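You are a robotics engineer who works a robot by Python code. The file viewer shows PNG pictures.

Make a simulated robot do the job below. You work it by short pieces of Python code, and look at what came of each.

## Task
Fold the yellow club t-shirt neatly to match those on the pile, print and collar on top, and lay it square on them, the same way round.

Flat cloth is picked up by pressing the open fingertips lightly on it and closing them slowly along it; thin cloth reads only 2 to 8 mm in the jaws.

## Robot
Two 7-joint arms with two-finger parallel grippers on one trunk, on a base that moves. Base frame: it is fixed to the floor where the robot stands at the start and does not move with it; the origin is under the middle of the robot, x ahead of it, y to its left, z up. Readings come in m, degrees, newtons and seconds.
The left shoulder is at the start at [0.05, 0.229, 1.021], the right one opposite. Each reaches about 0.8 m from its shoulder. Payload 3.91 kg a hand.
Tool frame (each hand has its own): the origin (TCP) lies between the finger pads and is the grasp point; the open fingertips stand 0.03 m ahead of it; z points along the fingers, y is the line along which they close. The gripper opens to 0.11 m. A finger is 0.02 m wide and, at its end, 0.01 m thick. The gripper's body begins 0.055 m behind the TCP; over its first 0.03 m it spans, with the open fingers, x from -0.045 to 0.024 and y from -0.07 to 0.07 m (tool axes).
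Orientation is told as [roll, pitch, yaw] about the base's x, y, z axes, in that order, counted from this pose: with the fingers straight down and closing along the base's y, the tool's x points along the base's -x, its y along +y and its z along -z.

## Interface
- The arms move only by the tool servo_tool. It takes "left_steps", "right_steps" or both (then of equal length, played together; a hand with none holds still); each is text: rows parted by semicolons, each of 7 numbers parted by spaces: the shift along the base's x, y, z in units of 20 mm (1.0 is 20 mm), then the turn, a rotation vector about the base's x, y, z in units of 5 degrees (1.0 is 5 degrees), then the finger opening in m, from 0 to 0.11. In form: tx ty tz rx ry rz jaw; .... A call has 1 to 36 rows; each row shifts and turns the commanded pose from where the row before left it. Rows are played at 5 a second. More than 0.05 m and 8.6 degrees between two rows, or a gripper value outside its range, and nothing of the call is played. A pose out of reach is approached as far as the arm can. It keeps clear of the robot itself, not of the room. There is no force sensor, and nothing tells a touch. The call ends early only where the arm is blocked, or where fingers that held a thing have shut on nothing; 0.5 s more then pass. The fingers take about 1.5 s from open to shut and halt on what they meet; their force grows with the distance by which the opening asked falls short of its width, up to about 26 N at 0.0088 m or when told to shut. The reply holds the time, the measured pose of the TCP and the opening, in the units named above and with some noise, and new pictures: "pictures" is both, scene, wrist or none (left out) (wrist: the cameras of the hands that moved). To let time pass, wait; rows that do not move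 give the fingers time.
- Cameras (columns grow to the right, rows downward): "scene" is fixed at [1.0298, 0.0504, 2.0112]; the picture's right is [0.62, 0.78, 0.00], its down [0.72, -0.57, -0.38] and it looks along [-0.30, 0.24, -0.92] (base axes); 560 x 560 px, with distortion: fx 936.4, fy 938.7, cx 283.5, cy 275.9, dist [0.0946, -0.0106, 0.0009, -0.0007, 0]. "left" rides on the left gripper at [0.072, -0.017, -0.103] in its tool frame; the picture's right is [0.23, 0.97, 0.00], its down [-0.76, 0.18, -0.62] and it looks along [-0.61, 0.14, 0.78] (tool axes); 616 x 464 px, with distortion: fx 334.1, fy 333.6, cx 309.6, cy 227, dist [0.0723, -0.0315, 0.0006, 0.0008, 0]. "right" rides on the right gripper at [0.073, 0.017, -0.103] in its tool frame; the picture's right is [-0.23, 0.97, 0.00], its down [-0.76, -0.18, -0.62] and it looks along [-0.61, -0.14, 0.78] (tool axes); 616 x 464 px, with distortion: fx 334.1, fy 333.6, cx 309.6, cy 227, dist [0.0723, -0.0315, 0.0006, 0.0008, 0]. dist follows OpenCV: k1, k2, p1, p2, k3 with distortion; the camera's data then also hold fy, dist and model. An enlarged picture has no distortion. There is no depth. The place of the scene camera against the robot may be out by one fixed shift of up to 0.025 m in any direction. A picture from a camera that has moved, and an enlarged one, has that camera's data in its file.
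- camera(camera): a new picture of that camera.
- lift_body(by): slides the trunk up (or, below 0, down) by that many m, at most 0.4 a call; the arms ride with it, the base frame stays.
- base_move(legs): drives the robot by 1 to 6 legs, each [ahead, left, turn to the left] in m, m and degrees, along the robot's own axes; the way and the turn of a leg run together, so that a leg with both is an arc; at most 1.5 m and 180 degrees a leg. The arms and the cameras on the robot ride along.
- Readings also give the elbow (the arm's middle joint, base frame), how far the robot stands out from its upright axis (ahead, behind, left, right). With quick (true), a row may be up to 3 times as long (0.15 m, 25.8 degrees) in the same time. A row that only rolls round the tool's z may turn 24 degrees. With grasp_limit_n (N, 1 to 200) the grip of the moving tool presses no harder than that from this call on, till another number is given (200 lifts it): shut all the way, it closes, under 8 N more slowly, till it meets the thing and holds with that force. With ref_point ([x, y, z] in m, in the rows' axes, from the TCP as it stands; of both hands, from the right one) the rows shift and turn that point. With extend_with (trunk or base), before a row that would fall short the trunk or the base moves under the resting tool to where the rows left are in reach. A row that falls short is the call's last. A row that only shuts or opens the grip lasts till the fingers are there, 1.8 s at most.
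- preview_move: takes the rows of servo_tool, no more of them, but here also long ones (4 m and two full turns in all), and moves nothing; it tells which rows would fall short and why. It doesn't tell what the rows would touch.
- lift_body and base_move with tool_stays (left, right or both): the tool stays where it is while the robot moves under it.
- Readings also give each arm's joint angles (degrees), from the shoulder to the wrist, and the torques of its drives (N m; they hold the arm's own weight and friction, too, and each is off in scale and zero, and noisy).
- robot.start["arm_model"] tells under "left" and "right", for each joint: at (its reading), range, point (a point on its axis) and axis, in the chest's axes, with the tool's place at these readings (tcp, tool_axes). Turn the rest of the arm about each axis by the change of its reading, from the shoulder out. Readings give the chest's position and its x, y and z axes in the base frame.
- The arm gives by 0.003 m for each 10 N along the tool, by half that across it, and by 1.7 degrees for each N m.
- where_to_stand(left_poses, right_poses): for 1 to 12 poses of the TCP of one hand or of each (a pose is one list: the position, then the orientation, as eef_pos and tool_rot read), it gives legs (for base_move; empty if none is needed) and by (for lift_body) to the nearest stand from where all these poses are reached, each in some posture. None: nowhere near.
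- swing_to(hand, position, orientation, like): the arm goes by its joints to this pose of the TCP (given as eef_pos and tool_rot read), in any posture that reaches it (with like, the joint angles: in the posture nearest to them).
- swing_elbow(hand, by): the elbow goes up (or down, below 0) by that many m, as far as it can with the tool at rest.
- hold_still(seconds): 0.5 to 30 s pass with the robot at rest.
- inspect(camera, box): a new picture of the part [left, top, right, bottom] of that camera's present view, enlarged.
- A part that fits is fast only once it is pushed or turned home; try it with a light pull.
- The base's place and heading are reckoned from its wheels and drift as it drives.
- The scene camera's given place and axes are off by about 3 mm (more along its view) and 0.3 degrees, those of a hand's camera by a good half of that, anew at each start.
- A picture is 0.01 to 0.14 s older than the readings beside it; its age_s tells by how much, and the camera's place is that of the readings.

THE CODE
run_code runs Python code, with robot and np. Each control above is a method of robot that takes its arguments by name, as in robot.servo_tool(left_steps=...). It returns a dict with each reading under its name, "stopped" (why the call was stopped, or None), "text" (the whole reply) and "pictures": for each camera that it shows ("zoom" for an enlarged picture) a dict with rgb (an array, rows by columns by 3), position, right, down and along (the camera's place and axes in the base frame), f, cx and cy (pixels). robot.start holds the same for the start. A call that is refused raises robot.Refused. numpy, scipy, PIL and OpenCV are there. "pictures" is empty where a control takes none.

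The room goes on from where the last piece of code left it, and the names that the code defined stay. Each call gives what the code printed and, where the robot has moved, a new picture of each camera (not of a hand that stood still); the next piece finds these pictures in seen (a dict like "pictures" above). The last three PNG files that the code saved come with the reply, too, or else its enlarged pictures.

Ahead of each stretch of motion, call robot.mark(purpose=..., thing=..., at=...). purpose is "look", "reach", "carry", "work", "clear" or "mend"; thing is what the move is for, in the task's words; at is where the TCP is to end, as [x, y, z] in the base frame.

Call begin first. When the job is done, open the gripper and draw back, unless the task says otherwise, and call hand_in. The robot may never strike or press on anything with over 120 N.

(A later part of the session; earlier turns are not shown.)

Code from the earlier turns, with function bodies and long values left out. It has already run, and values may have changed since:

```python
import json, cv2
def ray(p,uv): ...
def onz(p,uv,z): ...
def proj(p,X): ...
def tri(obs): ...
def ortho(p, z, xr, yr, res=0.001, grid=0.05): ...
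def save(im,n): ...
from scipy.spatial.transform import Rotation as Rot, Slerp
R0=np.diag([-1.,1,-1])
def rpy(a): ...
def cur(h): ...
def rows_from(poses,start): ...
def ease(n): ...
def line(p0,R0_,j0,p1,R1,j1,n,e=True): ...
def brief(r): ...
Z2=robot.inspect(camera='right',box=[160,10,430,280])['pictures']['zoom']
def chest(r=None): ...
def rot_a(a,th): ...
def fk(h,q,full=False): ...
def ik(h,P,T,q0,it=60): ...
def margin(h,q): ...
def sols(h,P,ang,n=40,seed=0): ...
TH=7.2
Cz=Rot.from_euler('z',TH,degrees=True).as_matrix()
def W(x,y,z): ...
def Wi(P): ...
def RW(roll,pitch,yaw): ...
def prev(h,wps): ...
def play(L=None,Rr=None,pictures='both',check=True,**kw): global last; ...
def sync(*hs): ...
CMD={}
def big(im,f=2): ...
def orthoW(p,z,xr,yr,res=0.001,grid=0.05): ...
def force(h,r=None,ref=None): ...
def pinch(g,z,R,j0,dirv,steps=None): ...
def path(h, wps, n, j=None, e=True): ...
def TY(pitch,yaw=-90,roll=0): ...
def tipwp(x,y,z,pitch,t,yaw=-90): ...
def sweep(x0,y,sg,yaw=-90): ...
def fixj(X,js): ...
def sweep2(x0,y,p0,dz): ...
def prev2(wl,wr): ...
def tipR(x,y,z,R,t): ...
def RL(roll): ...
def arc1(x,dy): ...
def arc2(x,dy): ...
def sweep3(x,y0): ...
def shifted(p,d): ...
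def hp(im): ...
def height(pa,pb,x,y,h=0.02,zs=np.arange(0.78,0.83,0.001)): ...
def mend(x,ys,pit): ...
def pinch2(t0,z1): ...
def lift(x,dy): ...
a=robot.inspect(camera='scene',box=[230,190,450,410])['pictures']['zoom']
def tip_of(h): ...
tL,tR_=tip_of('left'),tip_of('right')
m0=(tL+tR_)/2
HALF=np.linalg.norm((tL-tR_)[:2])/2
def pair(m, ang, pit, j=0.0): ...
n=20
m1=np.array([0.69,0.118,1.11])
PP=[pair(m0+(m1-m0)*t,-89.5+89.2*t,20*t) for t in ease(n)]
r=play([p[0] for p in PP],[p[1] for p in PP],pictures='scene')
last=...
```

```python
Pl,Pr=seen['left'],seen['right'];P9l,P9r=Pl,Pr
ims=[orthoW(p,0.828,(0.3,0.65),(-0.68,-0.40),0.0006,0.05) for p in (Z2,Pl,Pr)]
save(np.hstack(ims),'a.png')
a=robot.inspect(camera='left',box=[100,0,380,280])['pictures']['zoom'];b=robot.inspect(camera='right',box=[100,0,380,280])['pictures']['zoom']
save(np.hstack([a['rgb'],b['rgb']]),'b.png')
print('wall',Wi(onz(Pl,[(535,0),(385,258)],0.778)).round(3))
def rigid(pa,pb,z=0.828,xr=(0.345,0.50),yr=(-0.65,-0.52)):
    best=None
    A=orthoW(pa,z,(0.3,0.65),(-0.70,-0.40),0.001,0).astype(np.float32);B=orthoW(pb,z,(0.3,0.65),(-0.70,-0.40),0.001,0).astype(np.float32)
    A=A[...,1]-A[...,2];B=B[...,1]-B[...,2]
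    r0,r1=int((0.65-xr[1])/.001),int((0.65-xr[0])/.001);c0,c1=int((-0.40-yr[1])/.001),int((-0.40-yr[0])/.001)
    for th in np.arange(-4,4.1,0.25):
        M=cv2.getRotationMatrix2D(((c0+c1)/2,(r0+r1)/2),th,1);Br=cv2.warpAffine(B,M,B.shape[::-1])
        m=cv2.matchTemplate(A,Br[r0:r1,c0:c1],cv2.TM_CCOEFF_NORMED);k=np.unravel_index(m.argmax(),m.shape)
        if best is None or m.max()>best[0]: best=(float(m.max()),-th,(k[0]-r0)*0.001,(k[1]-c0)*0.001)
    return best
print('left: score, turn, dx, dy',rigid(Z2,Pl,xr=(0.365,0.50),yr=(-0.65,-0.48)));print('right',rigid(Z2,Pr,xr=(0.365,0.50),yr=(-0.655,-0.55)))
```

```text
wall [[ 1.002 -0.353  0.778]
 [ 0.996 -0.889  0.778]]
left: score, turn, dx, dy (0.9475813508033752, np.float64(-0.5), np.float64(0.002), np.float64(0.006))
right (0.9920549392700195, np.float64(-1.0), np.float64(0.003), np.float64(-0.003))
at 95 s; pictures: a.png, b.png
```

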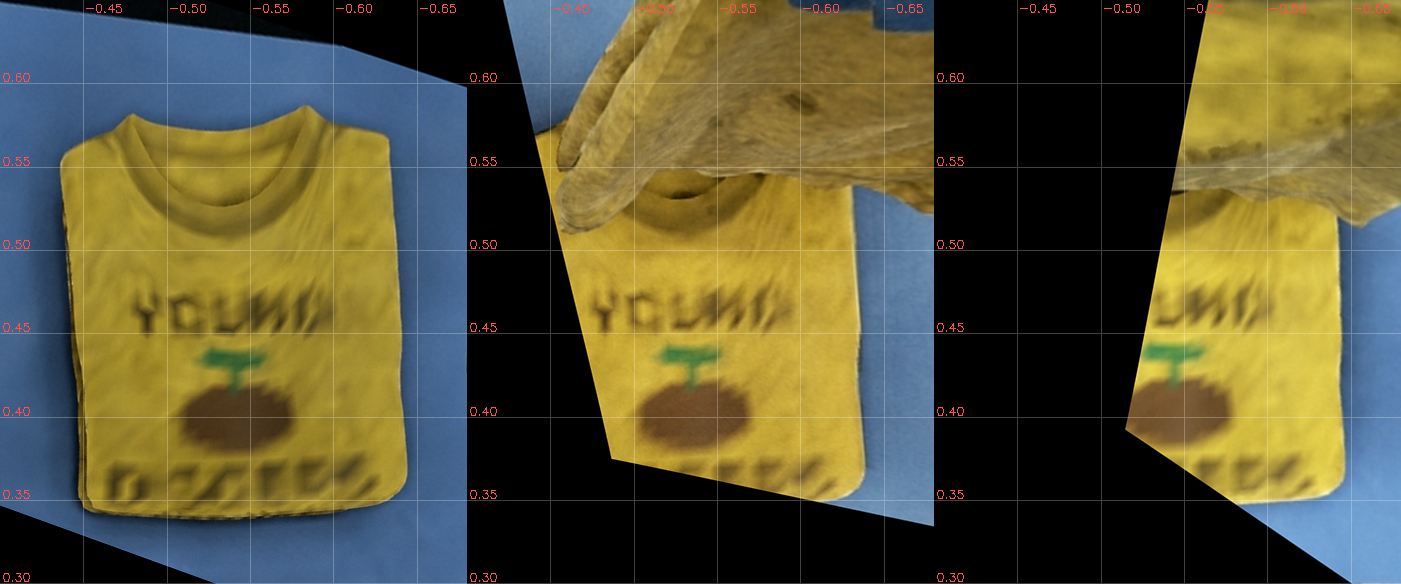

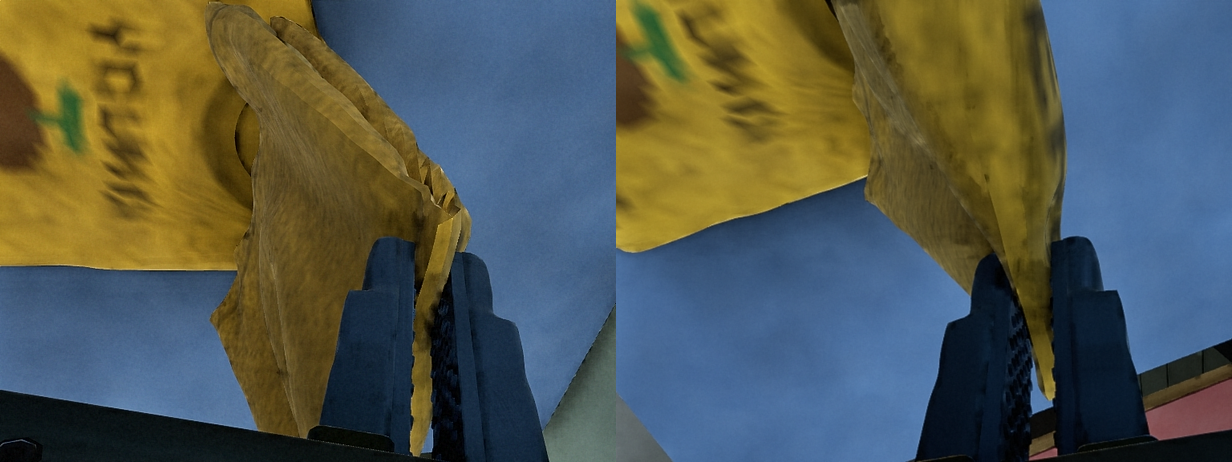

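```python
from scipy.interpolate import PchipInterpolator
AX=2.6
def yc(x): return -0.5445+0.046*(x-0.36)+0.002
tL,tR_=tip_of('left'),tip_of('right');m0=(tL+tR_)/2;print(m0)
K=np.array([[0,m0[0],m0[2],20],[4,0.60,1.098,27],[7,0.622,1.07,32],[10,0.60,1.05,33],[13,0.55,1.03,35],[17,0.49,0.99,39],[21,0.43,0.935,44],[24,0.39,0.888,48],[27,0.372,0.864,50]])
f=PchipInterpolator(K[:,0],K[:,1:])
PP=[]
for k in range(1,28):
    x,z,pit=f(k);w=min(1,k/5)
    PP.append(pair((x,yc(x)+(1-w)*(m0[1]-yc(m0[0])),z),AX,pit))
robot.mark(purpose="carry",thing="lay the folded yellow t-shirt on the pile",at=list(PP[-1][1][0]))
r=play([p[0] for p in PP],[p[1] for p in PP],pictures='wrist')
if r:
    Pl,Pr=r['pictures']['left'],r['pictures']['right']
    save(np.hstack([orthoW(p,0.845,(0.3,0.65),(-0.68,-0.40),0.0006,0.05) for p in (Pl,Pr)]),'a.png')
```

```text
[ 0.54798586 -0.5349876   1.11106348]
t 100.9 stopped None
left [0.7172, -0.2602, 0.8837] [50.1, 0.1, -80.2] w 0.0072 elb [0.596, -0.0141, 1.1342] q [90.6, 23.8, -120.9, 128.1, 23.6, -87.8, 29.8] tq [10.68, -0.84, 5.06, 1.47, -0.8, -0.47, 0.05]
right [0.7422, -0.401, 0.8836] [50.0, 0.2, -80.2] w 0.0077 elb [0.7091, -0.6829, 1.1168] q [87.1, 24.2, -117.1, 127.3, -157.3, 89.3, 26.7] tq [10.53, -0.4, 5.62, 1.5, -0.63, 0.21, 0.06]
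base [0.3133, -0.407, 9.6] chest [0.3171, -0.4051, 1.1406]
left W [ 0.3457 -0.4723  0.8837] err mm [-0.1 -0.7  0.4] deg [ 0.1 -0.1 -0. ]
right W [ 0.3529 -0.6151  0.8836] err mm [ 0.6 -0.6  0.3] deg [0.2 0.  0. ]
at 101 s; pictures: scene, right, left, a.png
```

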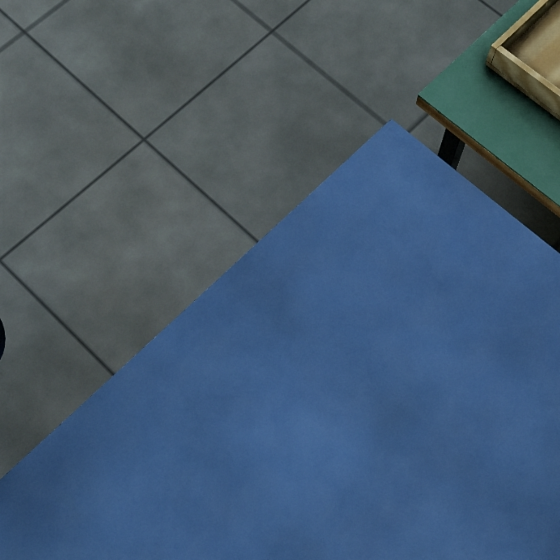

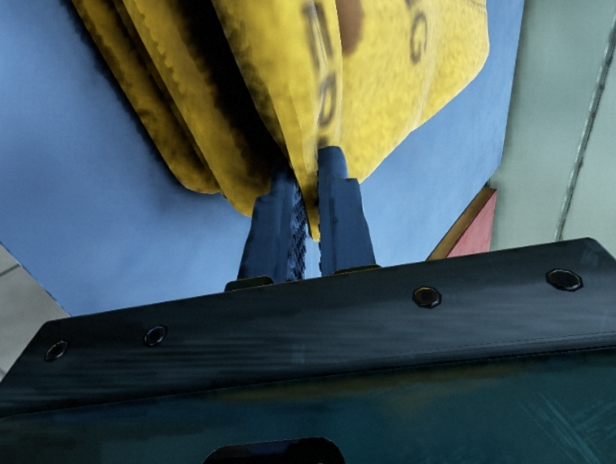

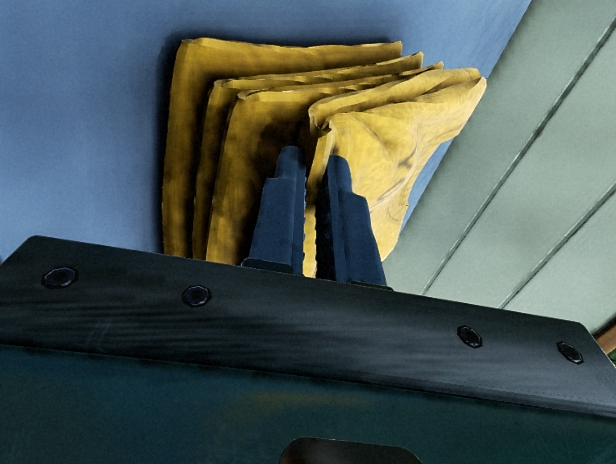

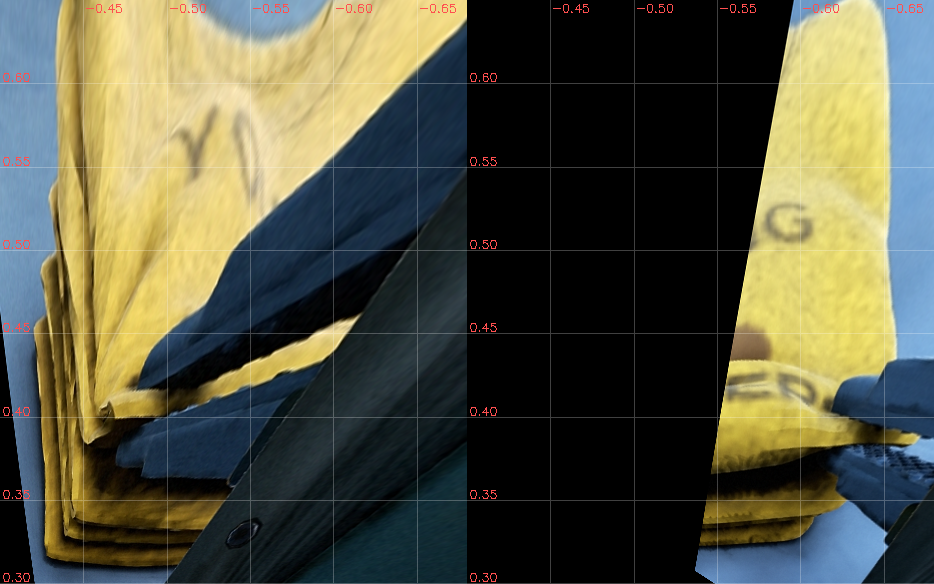

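```python
P10l,P10r=Pl,Pr
a=robot.inspect(camera='left',box=[280,20,500,185])['pictures']['zoom'];b=robot.inspect(camera='right',box=[260,0,500,180])['pictures']['zoom']
c_=robot.inspect(camera='left',box=[150,20,530,305])['pictures']['zoom']
Z10a,Z10b=a,b
def draw(p,pts,col):
    im=p['_im']
    for P in pts:
        u=proj(p,W(*P))[0]*2+0.5;cv2.circle(im,(int(u[0]),int(u[1])),4,col,-1)
for p,n in((a,'a.png'),(b,'b.png'),(c_,'c.png')):
    p['_im']=big(p['rgb']).copy()
    dy=0.006 if n!='b.png' else -0.003
    for z,col in((0.828,(255,0,0)),(0.845,(0,255,0)),(0.862,(255,255,255))):
        draw(p,[(0.557,-0.436+dy,z),(0.583,-0.479+dy,z),(0.589,-0.583+dy,z),(0.568,-0.632+dy,z),(0.35,-0.452+dy,z),(0.45,-0.443+dy,z),(0.45,-0.639+dy,z),(0.365,-0.644+dy,z)],col)
    save(p['_im'],n)
print(Wi(Pl['position']),Wi(Pr['position']))
```

```text
[ 0.25341975 -0.40435034  0.9374    ] [ 0.28100601 -0.54582337  0.9632    ]
at 101 s; pictures: a.png, b.png, c.png
```

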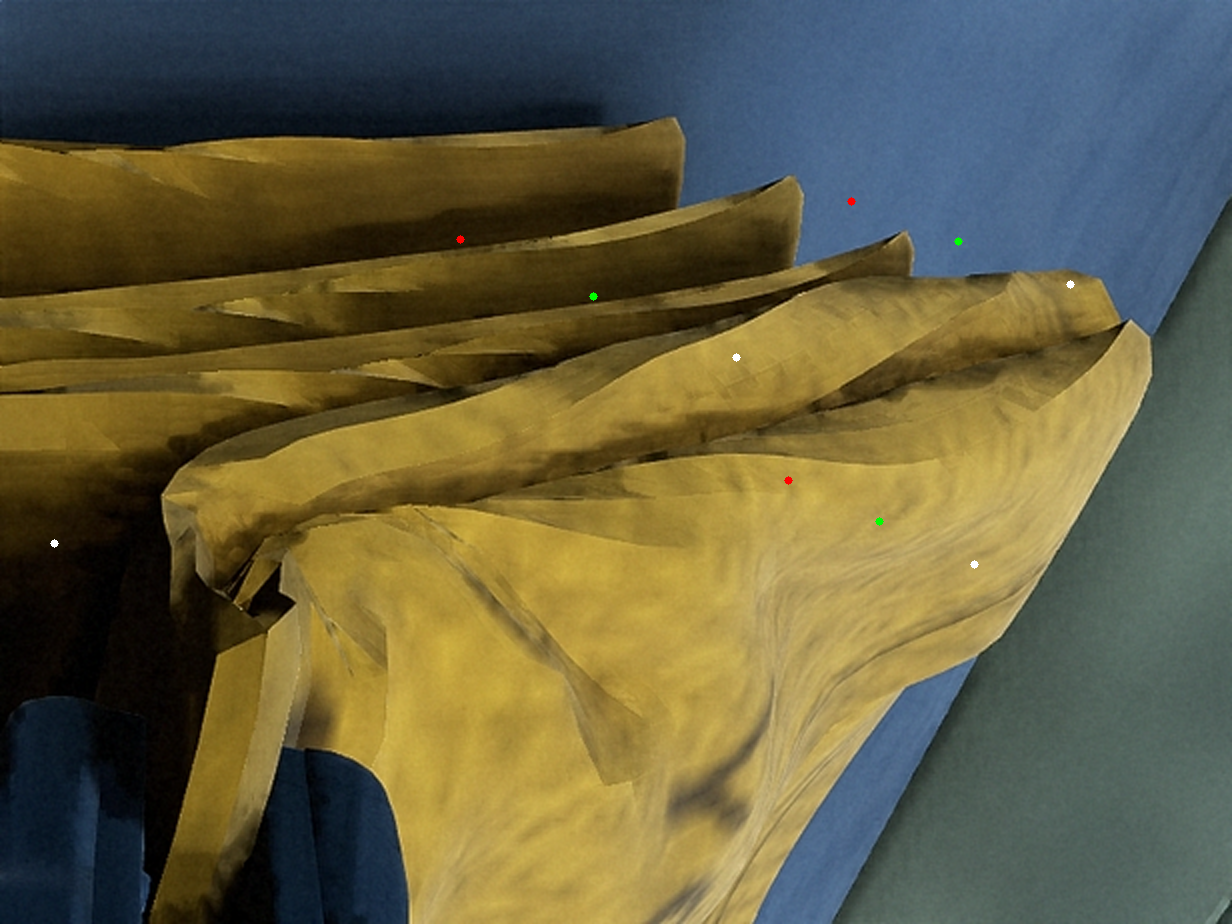

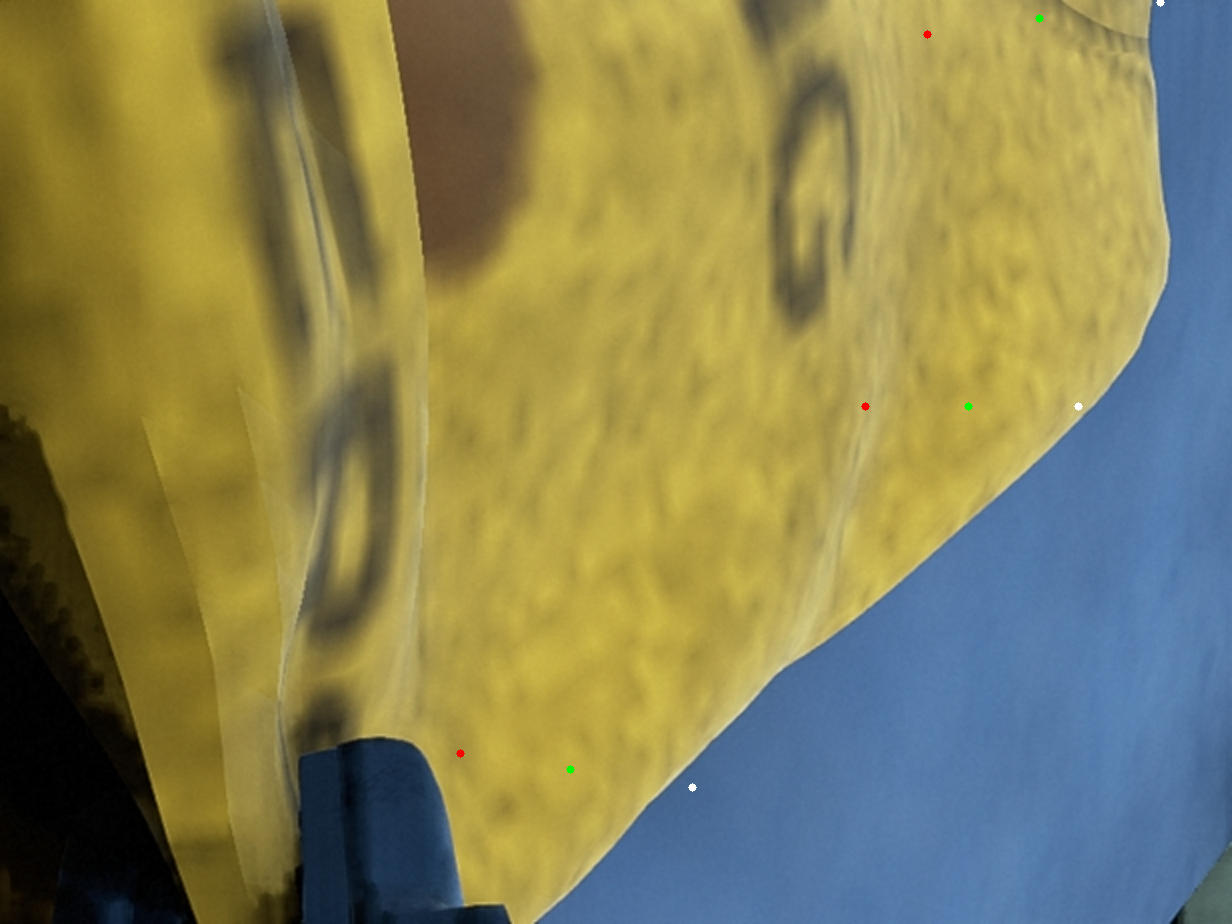

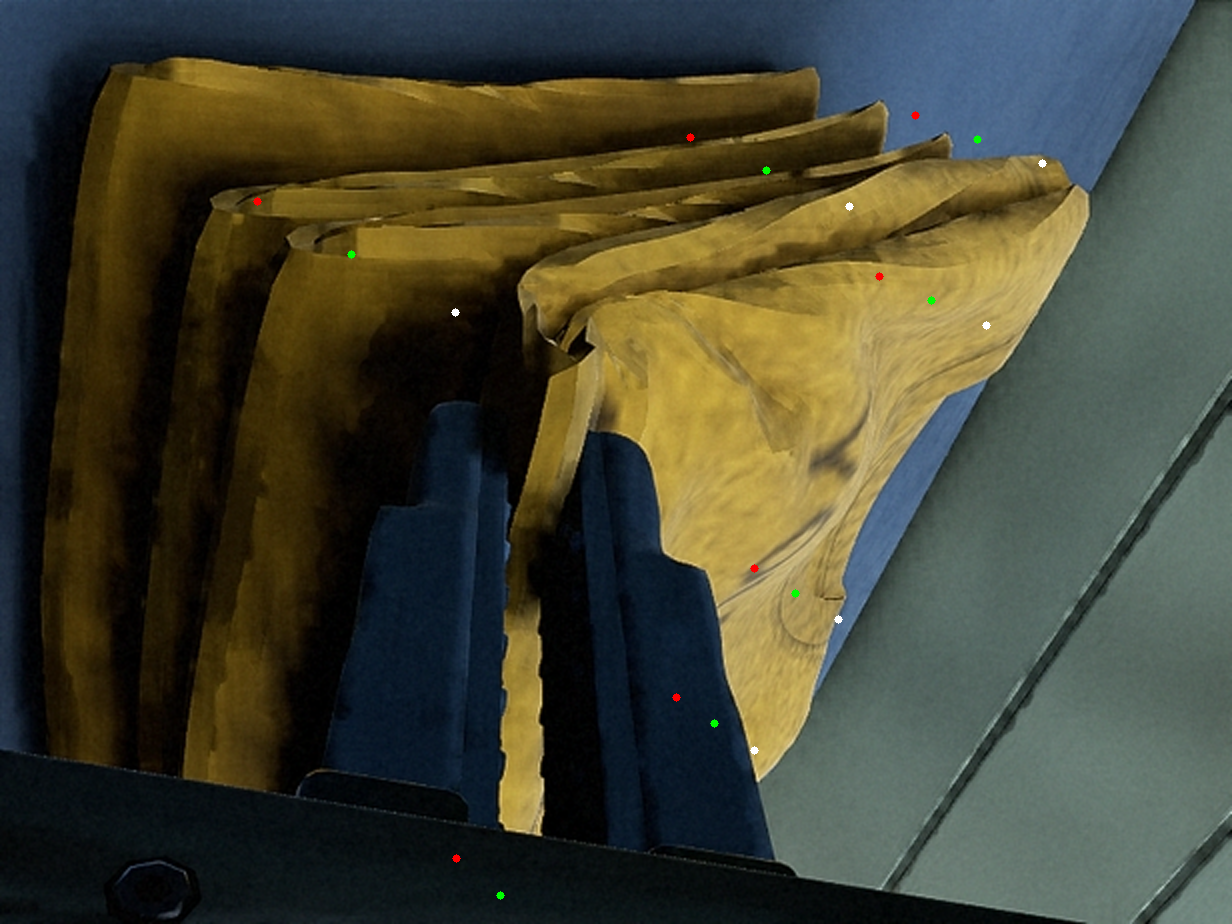

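```python
PP=[pair((x,yc(x),z),AX,pit) for x,z,pit in[(0.368,0.862,50),(0.362,0.859,50.5),(0.356,0.856,51),(0.352,0.854,51.5),(0.350,0.853,52)]]
r=play([p[0] for p in PP],[p[1] for p in PP],pictures='wrist')
def overlay():
    a=robot.inspect(camera='left',box=[150,20,530,305])['pictures']['zoom'];b=robot.inspect(camera='right',box=[120,0,500,285])['pictures']['zoom']
    for p,n in((a,'a.png'),(b,'b.png')):
        p['_im']=big(p['rgb']).copy()
        dy=0.006 if n!='b.png' else -0.003
        for z,col in((0.832,(255,0,0)),(0.847,(0,255,0)),(0.862,(255,255,255))):
            draw(p,[(0.557,-0.436+dy,z),(0.583,-0.479+dy,z),(0.589,-0.583+dy,z),(0.568,-0.632+dy,z),(0.35,-0.452+dy,z),(0.45,-0.443+dy,z),(0.45,-0.639+dy,z),(0.365,-0.644+dy,z)],col)
        save(p['_im'],n)
    return a,b
Z11a,Z11b=overlay()
```

```text
t 102.3 stopped None
left [0.6955, -0.2638, 0.8725] [52.2, 0.0, -80.3] w 0.0074 elb [0.6008, -0.024, 1.1201] q [88.2, 21.7, -123.8, 130.5, 18.8, -92.9, 34.1] tq [8.66, -1.24, 3.56, 2.28, -0.1, -0.17, 0.01]
right [0.7197, -0.4044, 0.8717] [51.8, 0.2, -80.2] w 0.0079 elb [0.7091, -0.6741, 1.1011] q [84.2, 22.4, -119.6, 129.5, -162.2, 94.3, 30.2] tq [10.0, -0.76, 4.74, 2.53, -0.45, 0.22, 0.07]
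base [0.3134, -0.407, 9.6] chest [0.3172, -0.405, 1.1403]
left W [ 0.3238 -0.4731  0.8725] err mm [ 0.6 -0.5  1. ] deg [ 0.  -0.2 -0.1]
right W [ 0.3301 -0.6156  0.8717] err mm [ 0.5 -0.1  0.2] deg [0.2 0.2 0. ]
at 103 s; pictures: scene, right, left, a.png, b.png
```

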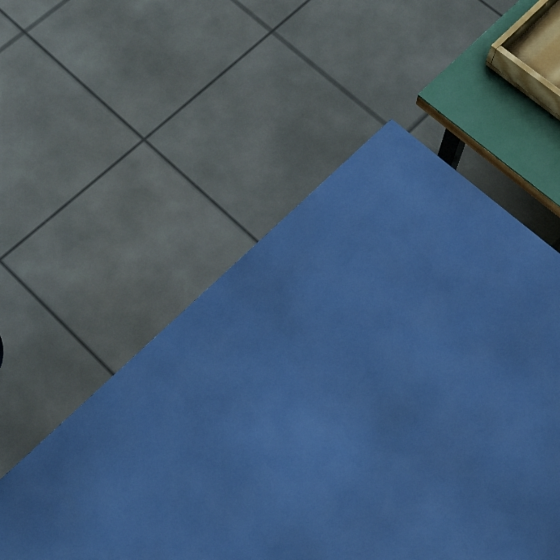

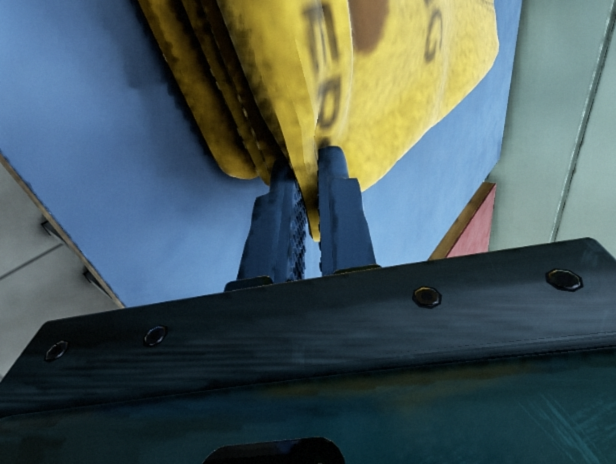

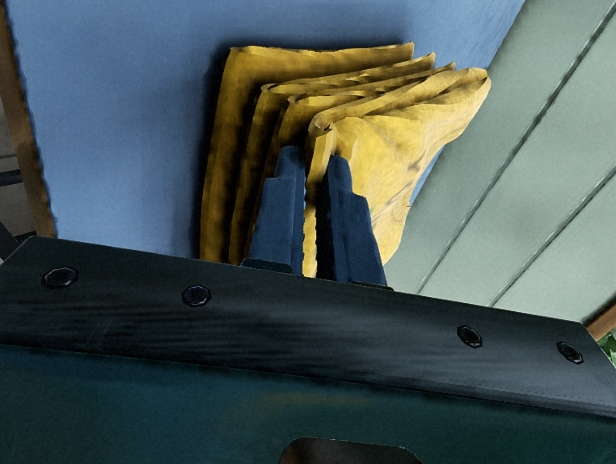

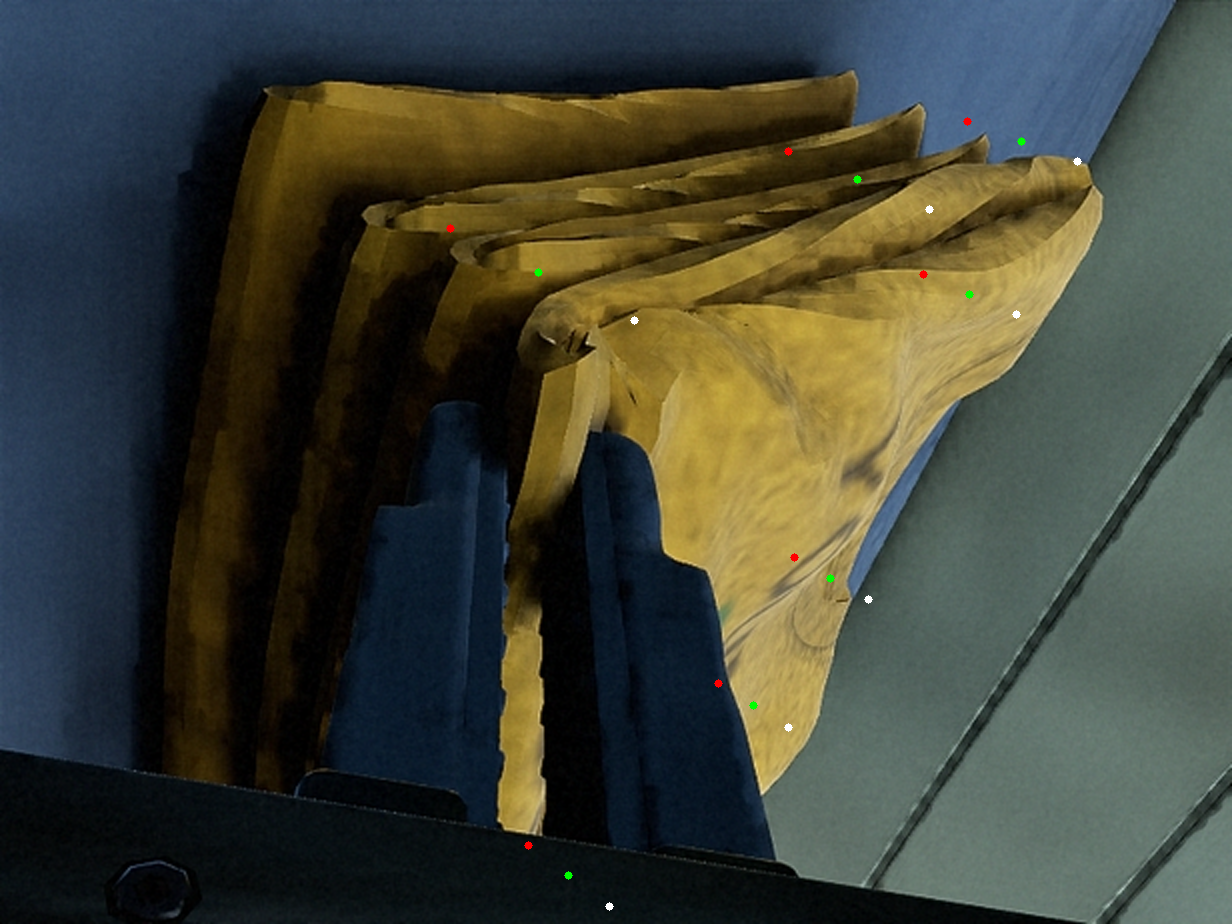

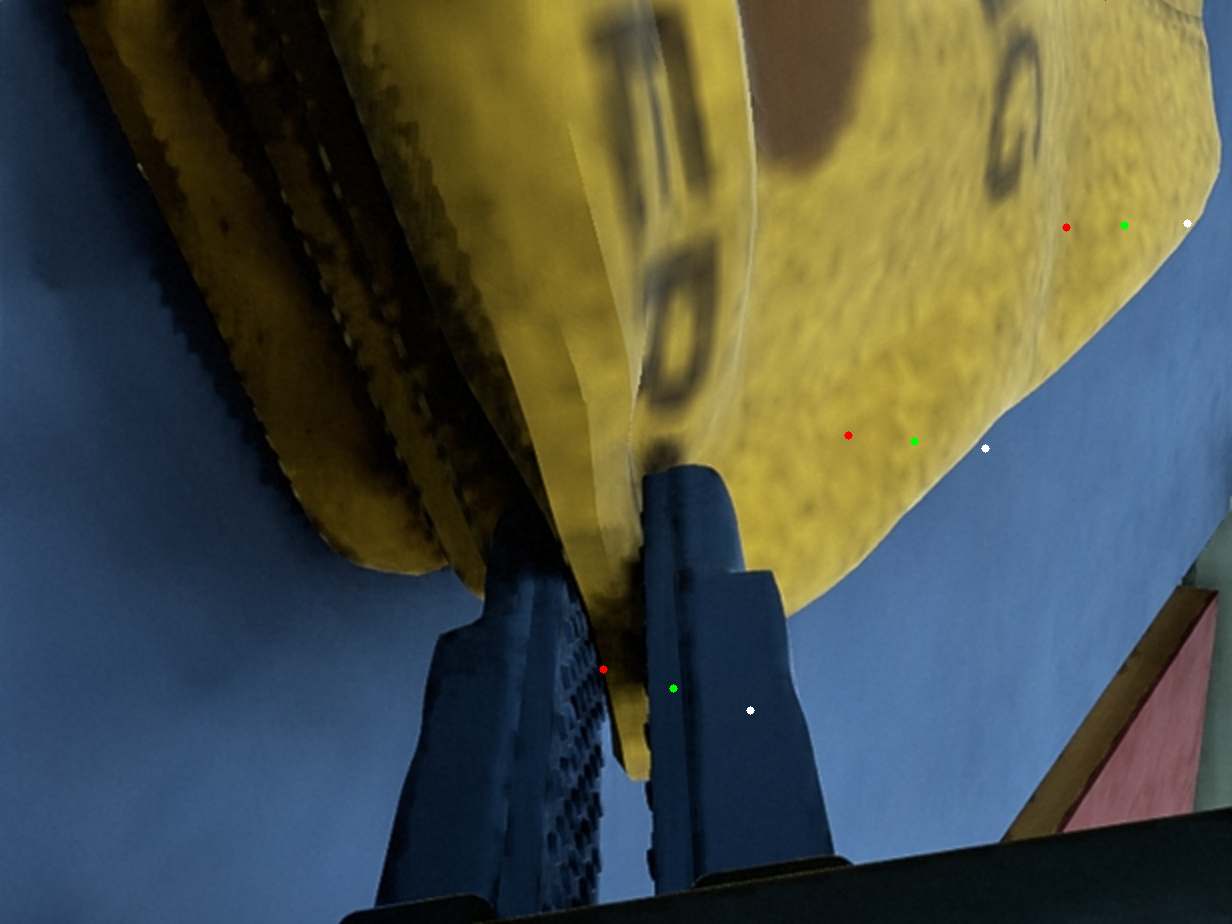

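```python
K=np.array([[0,0.350,0.853,52],[2,0.353,0.862,52],[3,0.350,0.864,52],[6,0.315,0.870,50],[8,0.295,0.89,46],[12,0.31,0.98,30],[17,0.375,1.06,12]])
f=PchipInterpolator(K[:,0],K[:,1:])
jj=[0.018,0.028]+[0.028]*5+list(np.linspace(0.034,0.11,10))
Ls,Rs=[],[]
for k in range(1,18):
    x,z,pit=f(k);a,b=pair((x,yc(x),z),AX,pit,jj[k-1]);w=np.clip((k-7)/10,0,1);w=w*w*(3-2*w)
    Ls.append((a[0]+Cz@np.array([0,0.04*w,0]),a[1],a[2]));Rs.append((b[0]+Cz@np.array([0,0.015*w,0]),b[1],b[2]))
robot.mark(purpose="clear",thing="folded yellow t-shirt on the pile",at=list(Rs[-1][0]))
r=play(Ls,Rs,pictures='wrist')
if r:
    Pl,Pr=r['pictures']['left'],r['pictures']['right']
    save(np.hstack([orthoW(p,z,(0.3,0.65),(-0.68,-0.40),0.0006,0.05) for p,z in ((Z2,0.828),(Pl,0.858),(Pr,0.856))]),'a.png')
```

```text
t 106.5 stopped None
left [0.7318, -0.217, 1.0902] [11.9, 0.0, -80.5] w 0.11 elb [0.5469, 0.0338, 1.223] q [107.9, 35.7, -86.2, 107.5, 96.9, -95.4, -18.0] tq [12.46, -1.49, 6.6, -1.62, -0.12, 0.03, -0.06]
right [0.7585, -0.3828, 1.0897] [11.9, 0.2, -80.3] w 0.11 elb [0.6969, -0.6861, 1.2249] q [106.6, 24.8, -84.7, 102.2, -84.2, 96.0, -12.0] tq [11.91, -0.32, 7.03, -1.15, -0.02, -0.06, 0.03]
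base [0.3133, -0.407, 9.6] chest [0.3168, -0.4051, 1.1408]
left W [ 0.3656 -0.4312  1.0902] err mm [ 0.1 -0.6  0.9] deg [-0.   0.1 -0.3]
right W [ 0.3713 -0.5991  1.0897] err mm [-0.7 -0.5  0.4] deg [ 0.2  0.1 -0.1]
at 106 s; pictures: scene, right, left, a.png
```

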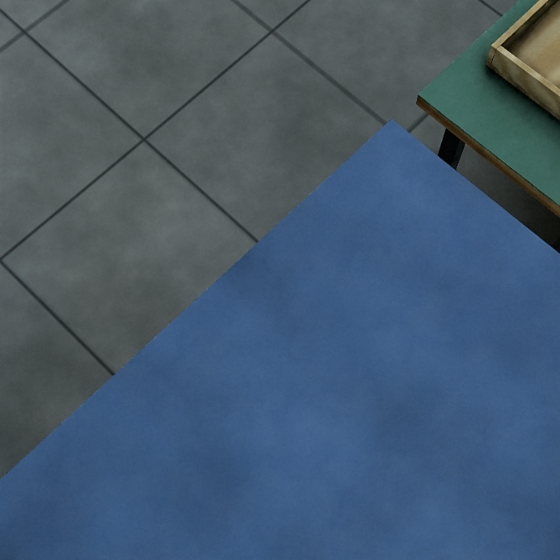

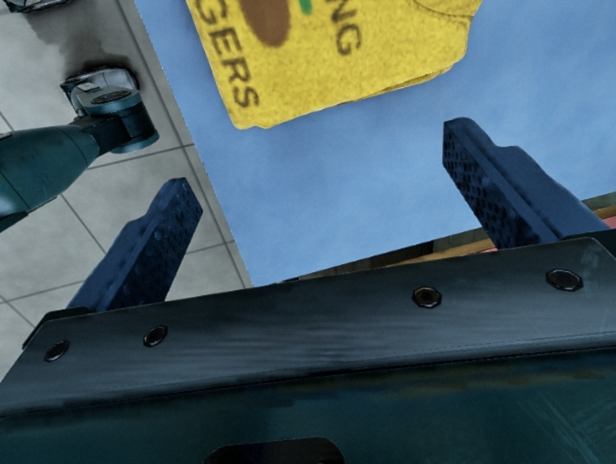

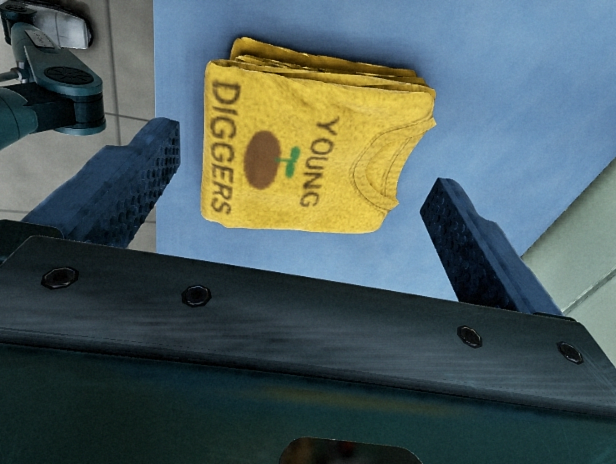

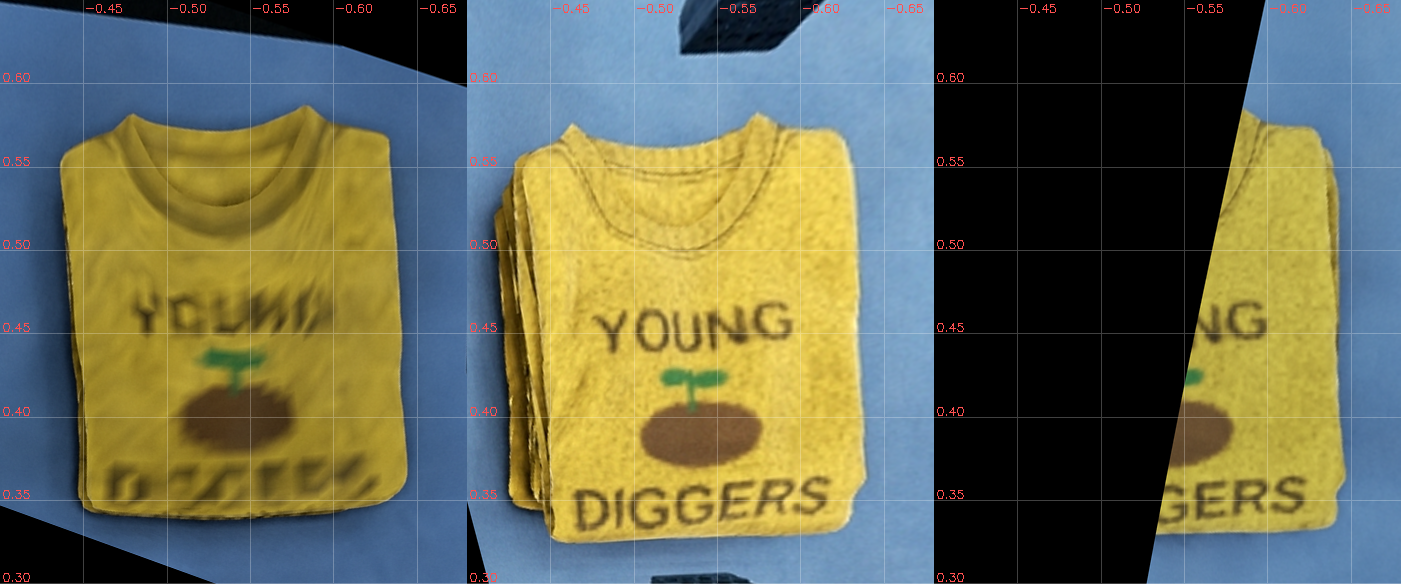

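```python
a=robot.inspect(camera='left',box=[175,25,465,243])['pictures']['zoom'];b=robot.inspect(camera='right',box=[175,0,495,240])['pictures']['zoom']
save(big(a['rgb']),'a.png');save(big(b['rgb']),'b.png')
As=shifted(a,(0.0,-0.0045,0));Bs=shifted(b,(0,0.0045,0))
for x,y in[(0.35,-0.585),(0.39,-0.575),(0.455,-0.59),(0.53,-0.605)]:
    print(x,y,height(As,Bs,x,y,0.014,np.arange(0.83,0.89,0.001)))
im=orthoW(a,0.857,(0.3,0.62),(-0.67,-0.40),0.0004,0.05)
pile=np.array([(0.557,-0.436),(0.583,-0.479),(0.572,-0.53),(0.589,-0.583),(0.568,-0.632),(0.365,-0.644),(0.345,-0.62),(0.340,-0.54),(0.345,-0.452)])+[0.002,0.006]
cv2.polylines(im,[np.c_[(-0.40-pile[:,1])/0.0004,(0.62-pile[:,0])/0.0004].astype(np.int32)],True,(255,0,0),1)
save(im,'c.png')
```

```text
0.35 -0.585 (0.8663, 0.81)
0.39 -0.575 (0.8711, 0.94)
0.455 -0.59 (0.8685, 0.97)
0.53 -0.605 (0.8709, 0.72)
at 106 s; pictures: a.png, b.png, c.png
```

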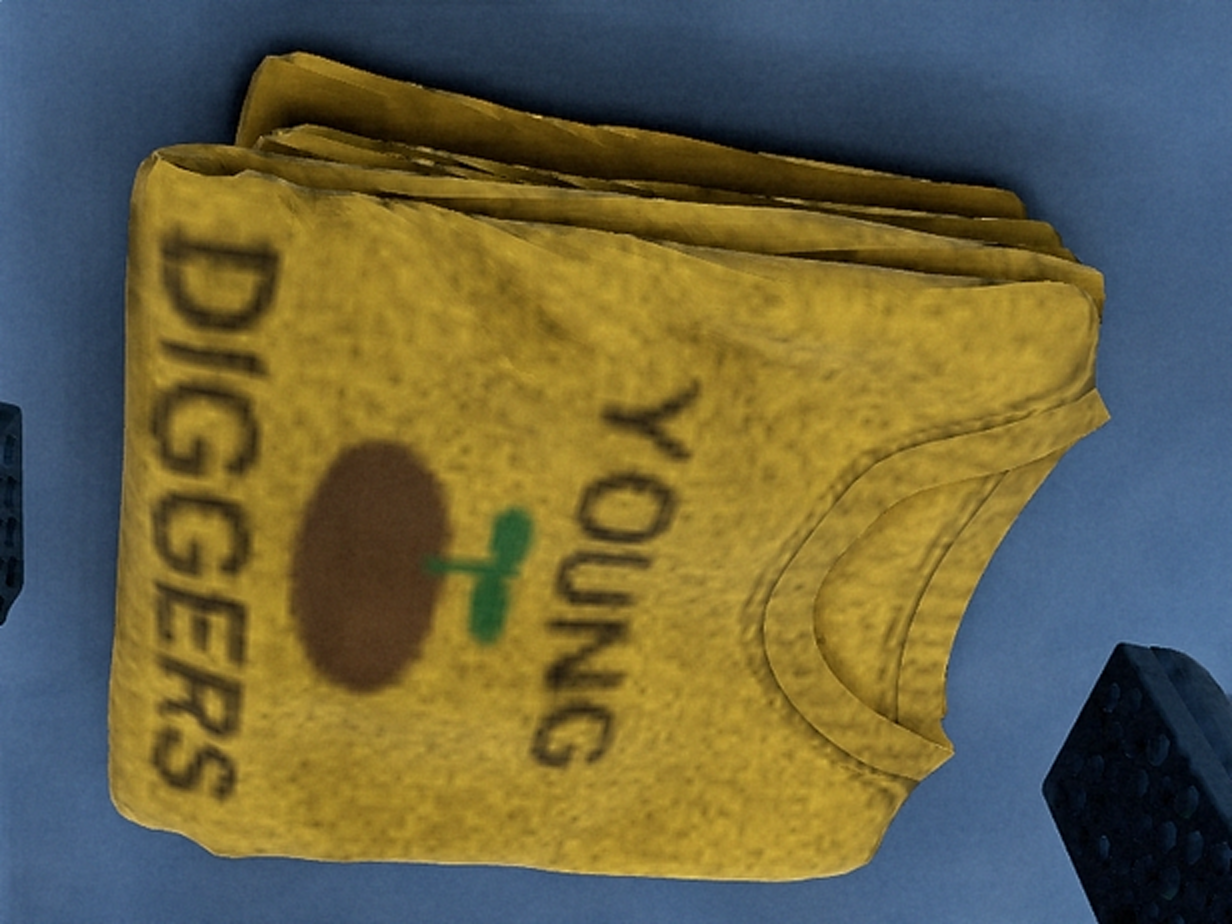

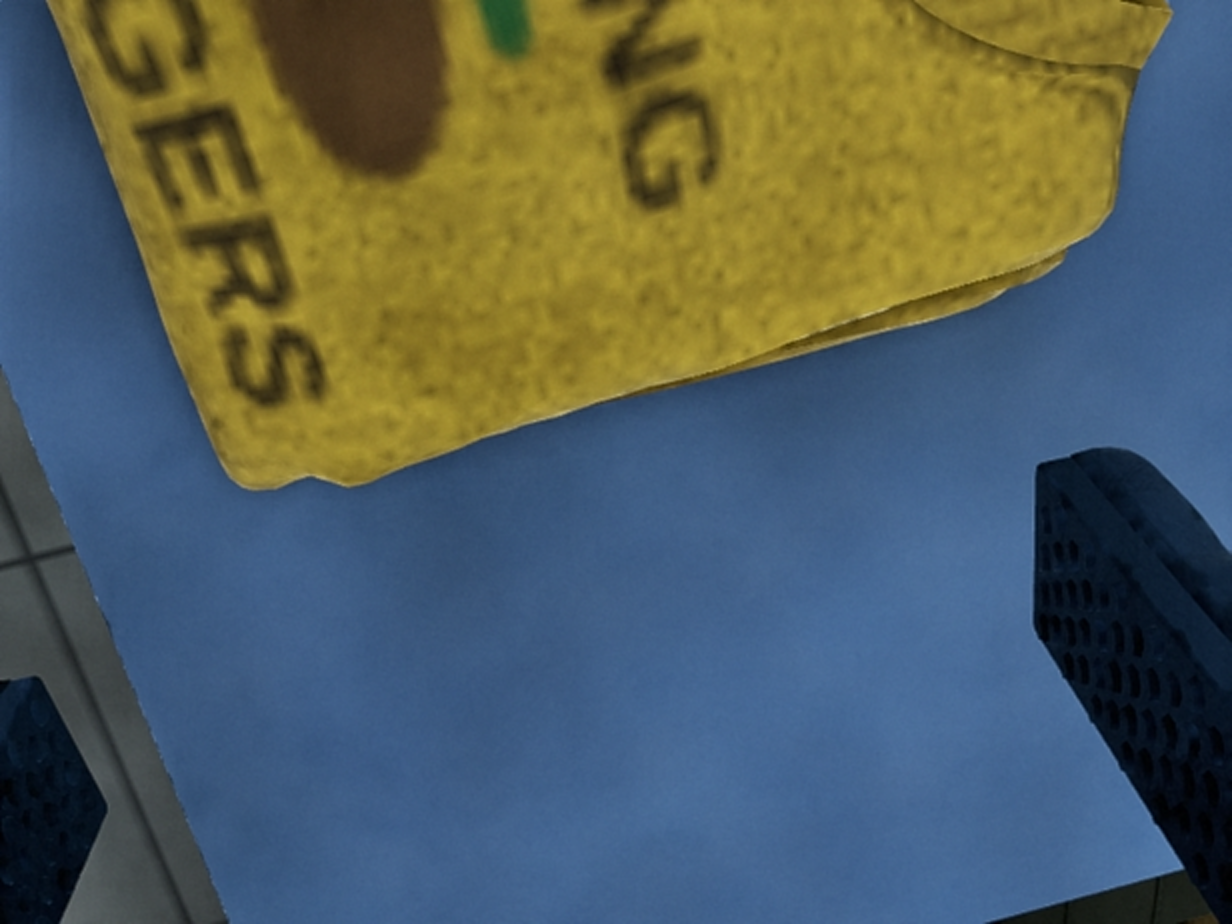

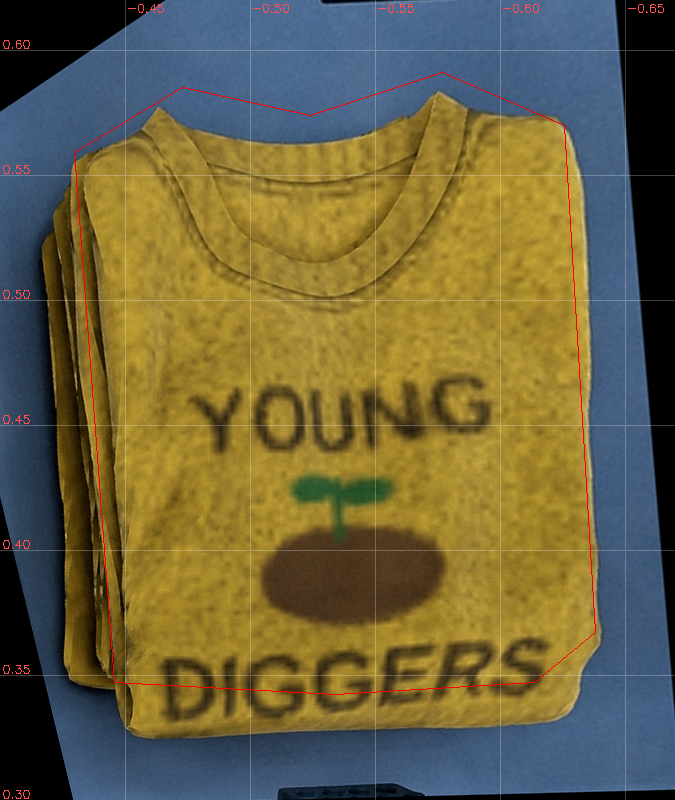

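```python
last=robot.hold_still(seconds=2)
a2=robot.inspect(camera='left',box=[175,25,465,243])['pictures']['zoom']
print('score, turn, dx, dy',rigid(a,a2,z=0.857,xr=(0.33,0.58),yr=(-0.63,-0.44)))
save(a2['rgb'],'a.png')
```

```text
score, turn, dx, dy (0.9968823790550232, np.float64(-0.0), np.float64(0.0), np.float64(0.0))
at 108 s; pictures: scene, a.png
```

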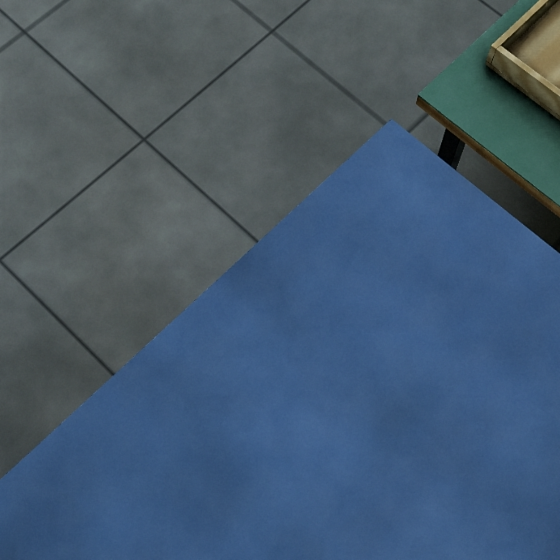

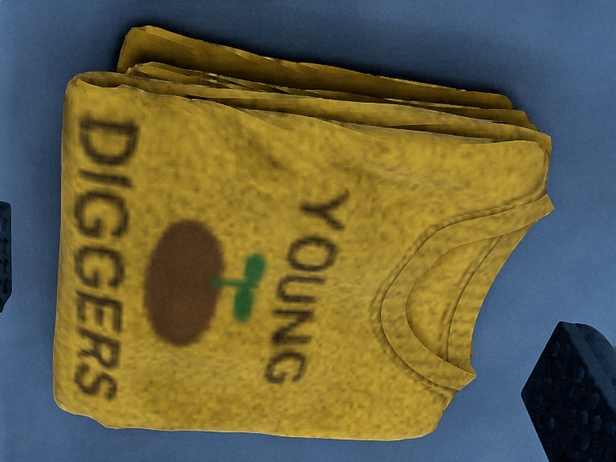

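Request:
hand_in()

```text
Handed in.
```

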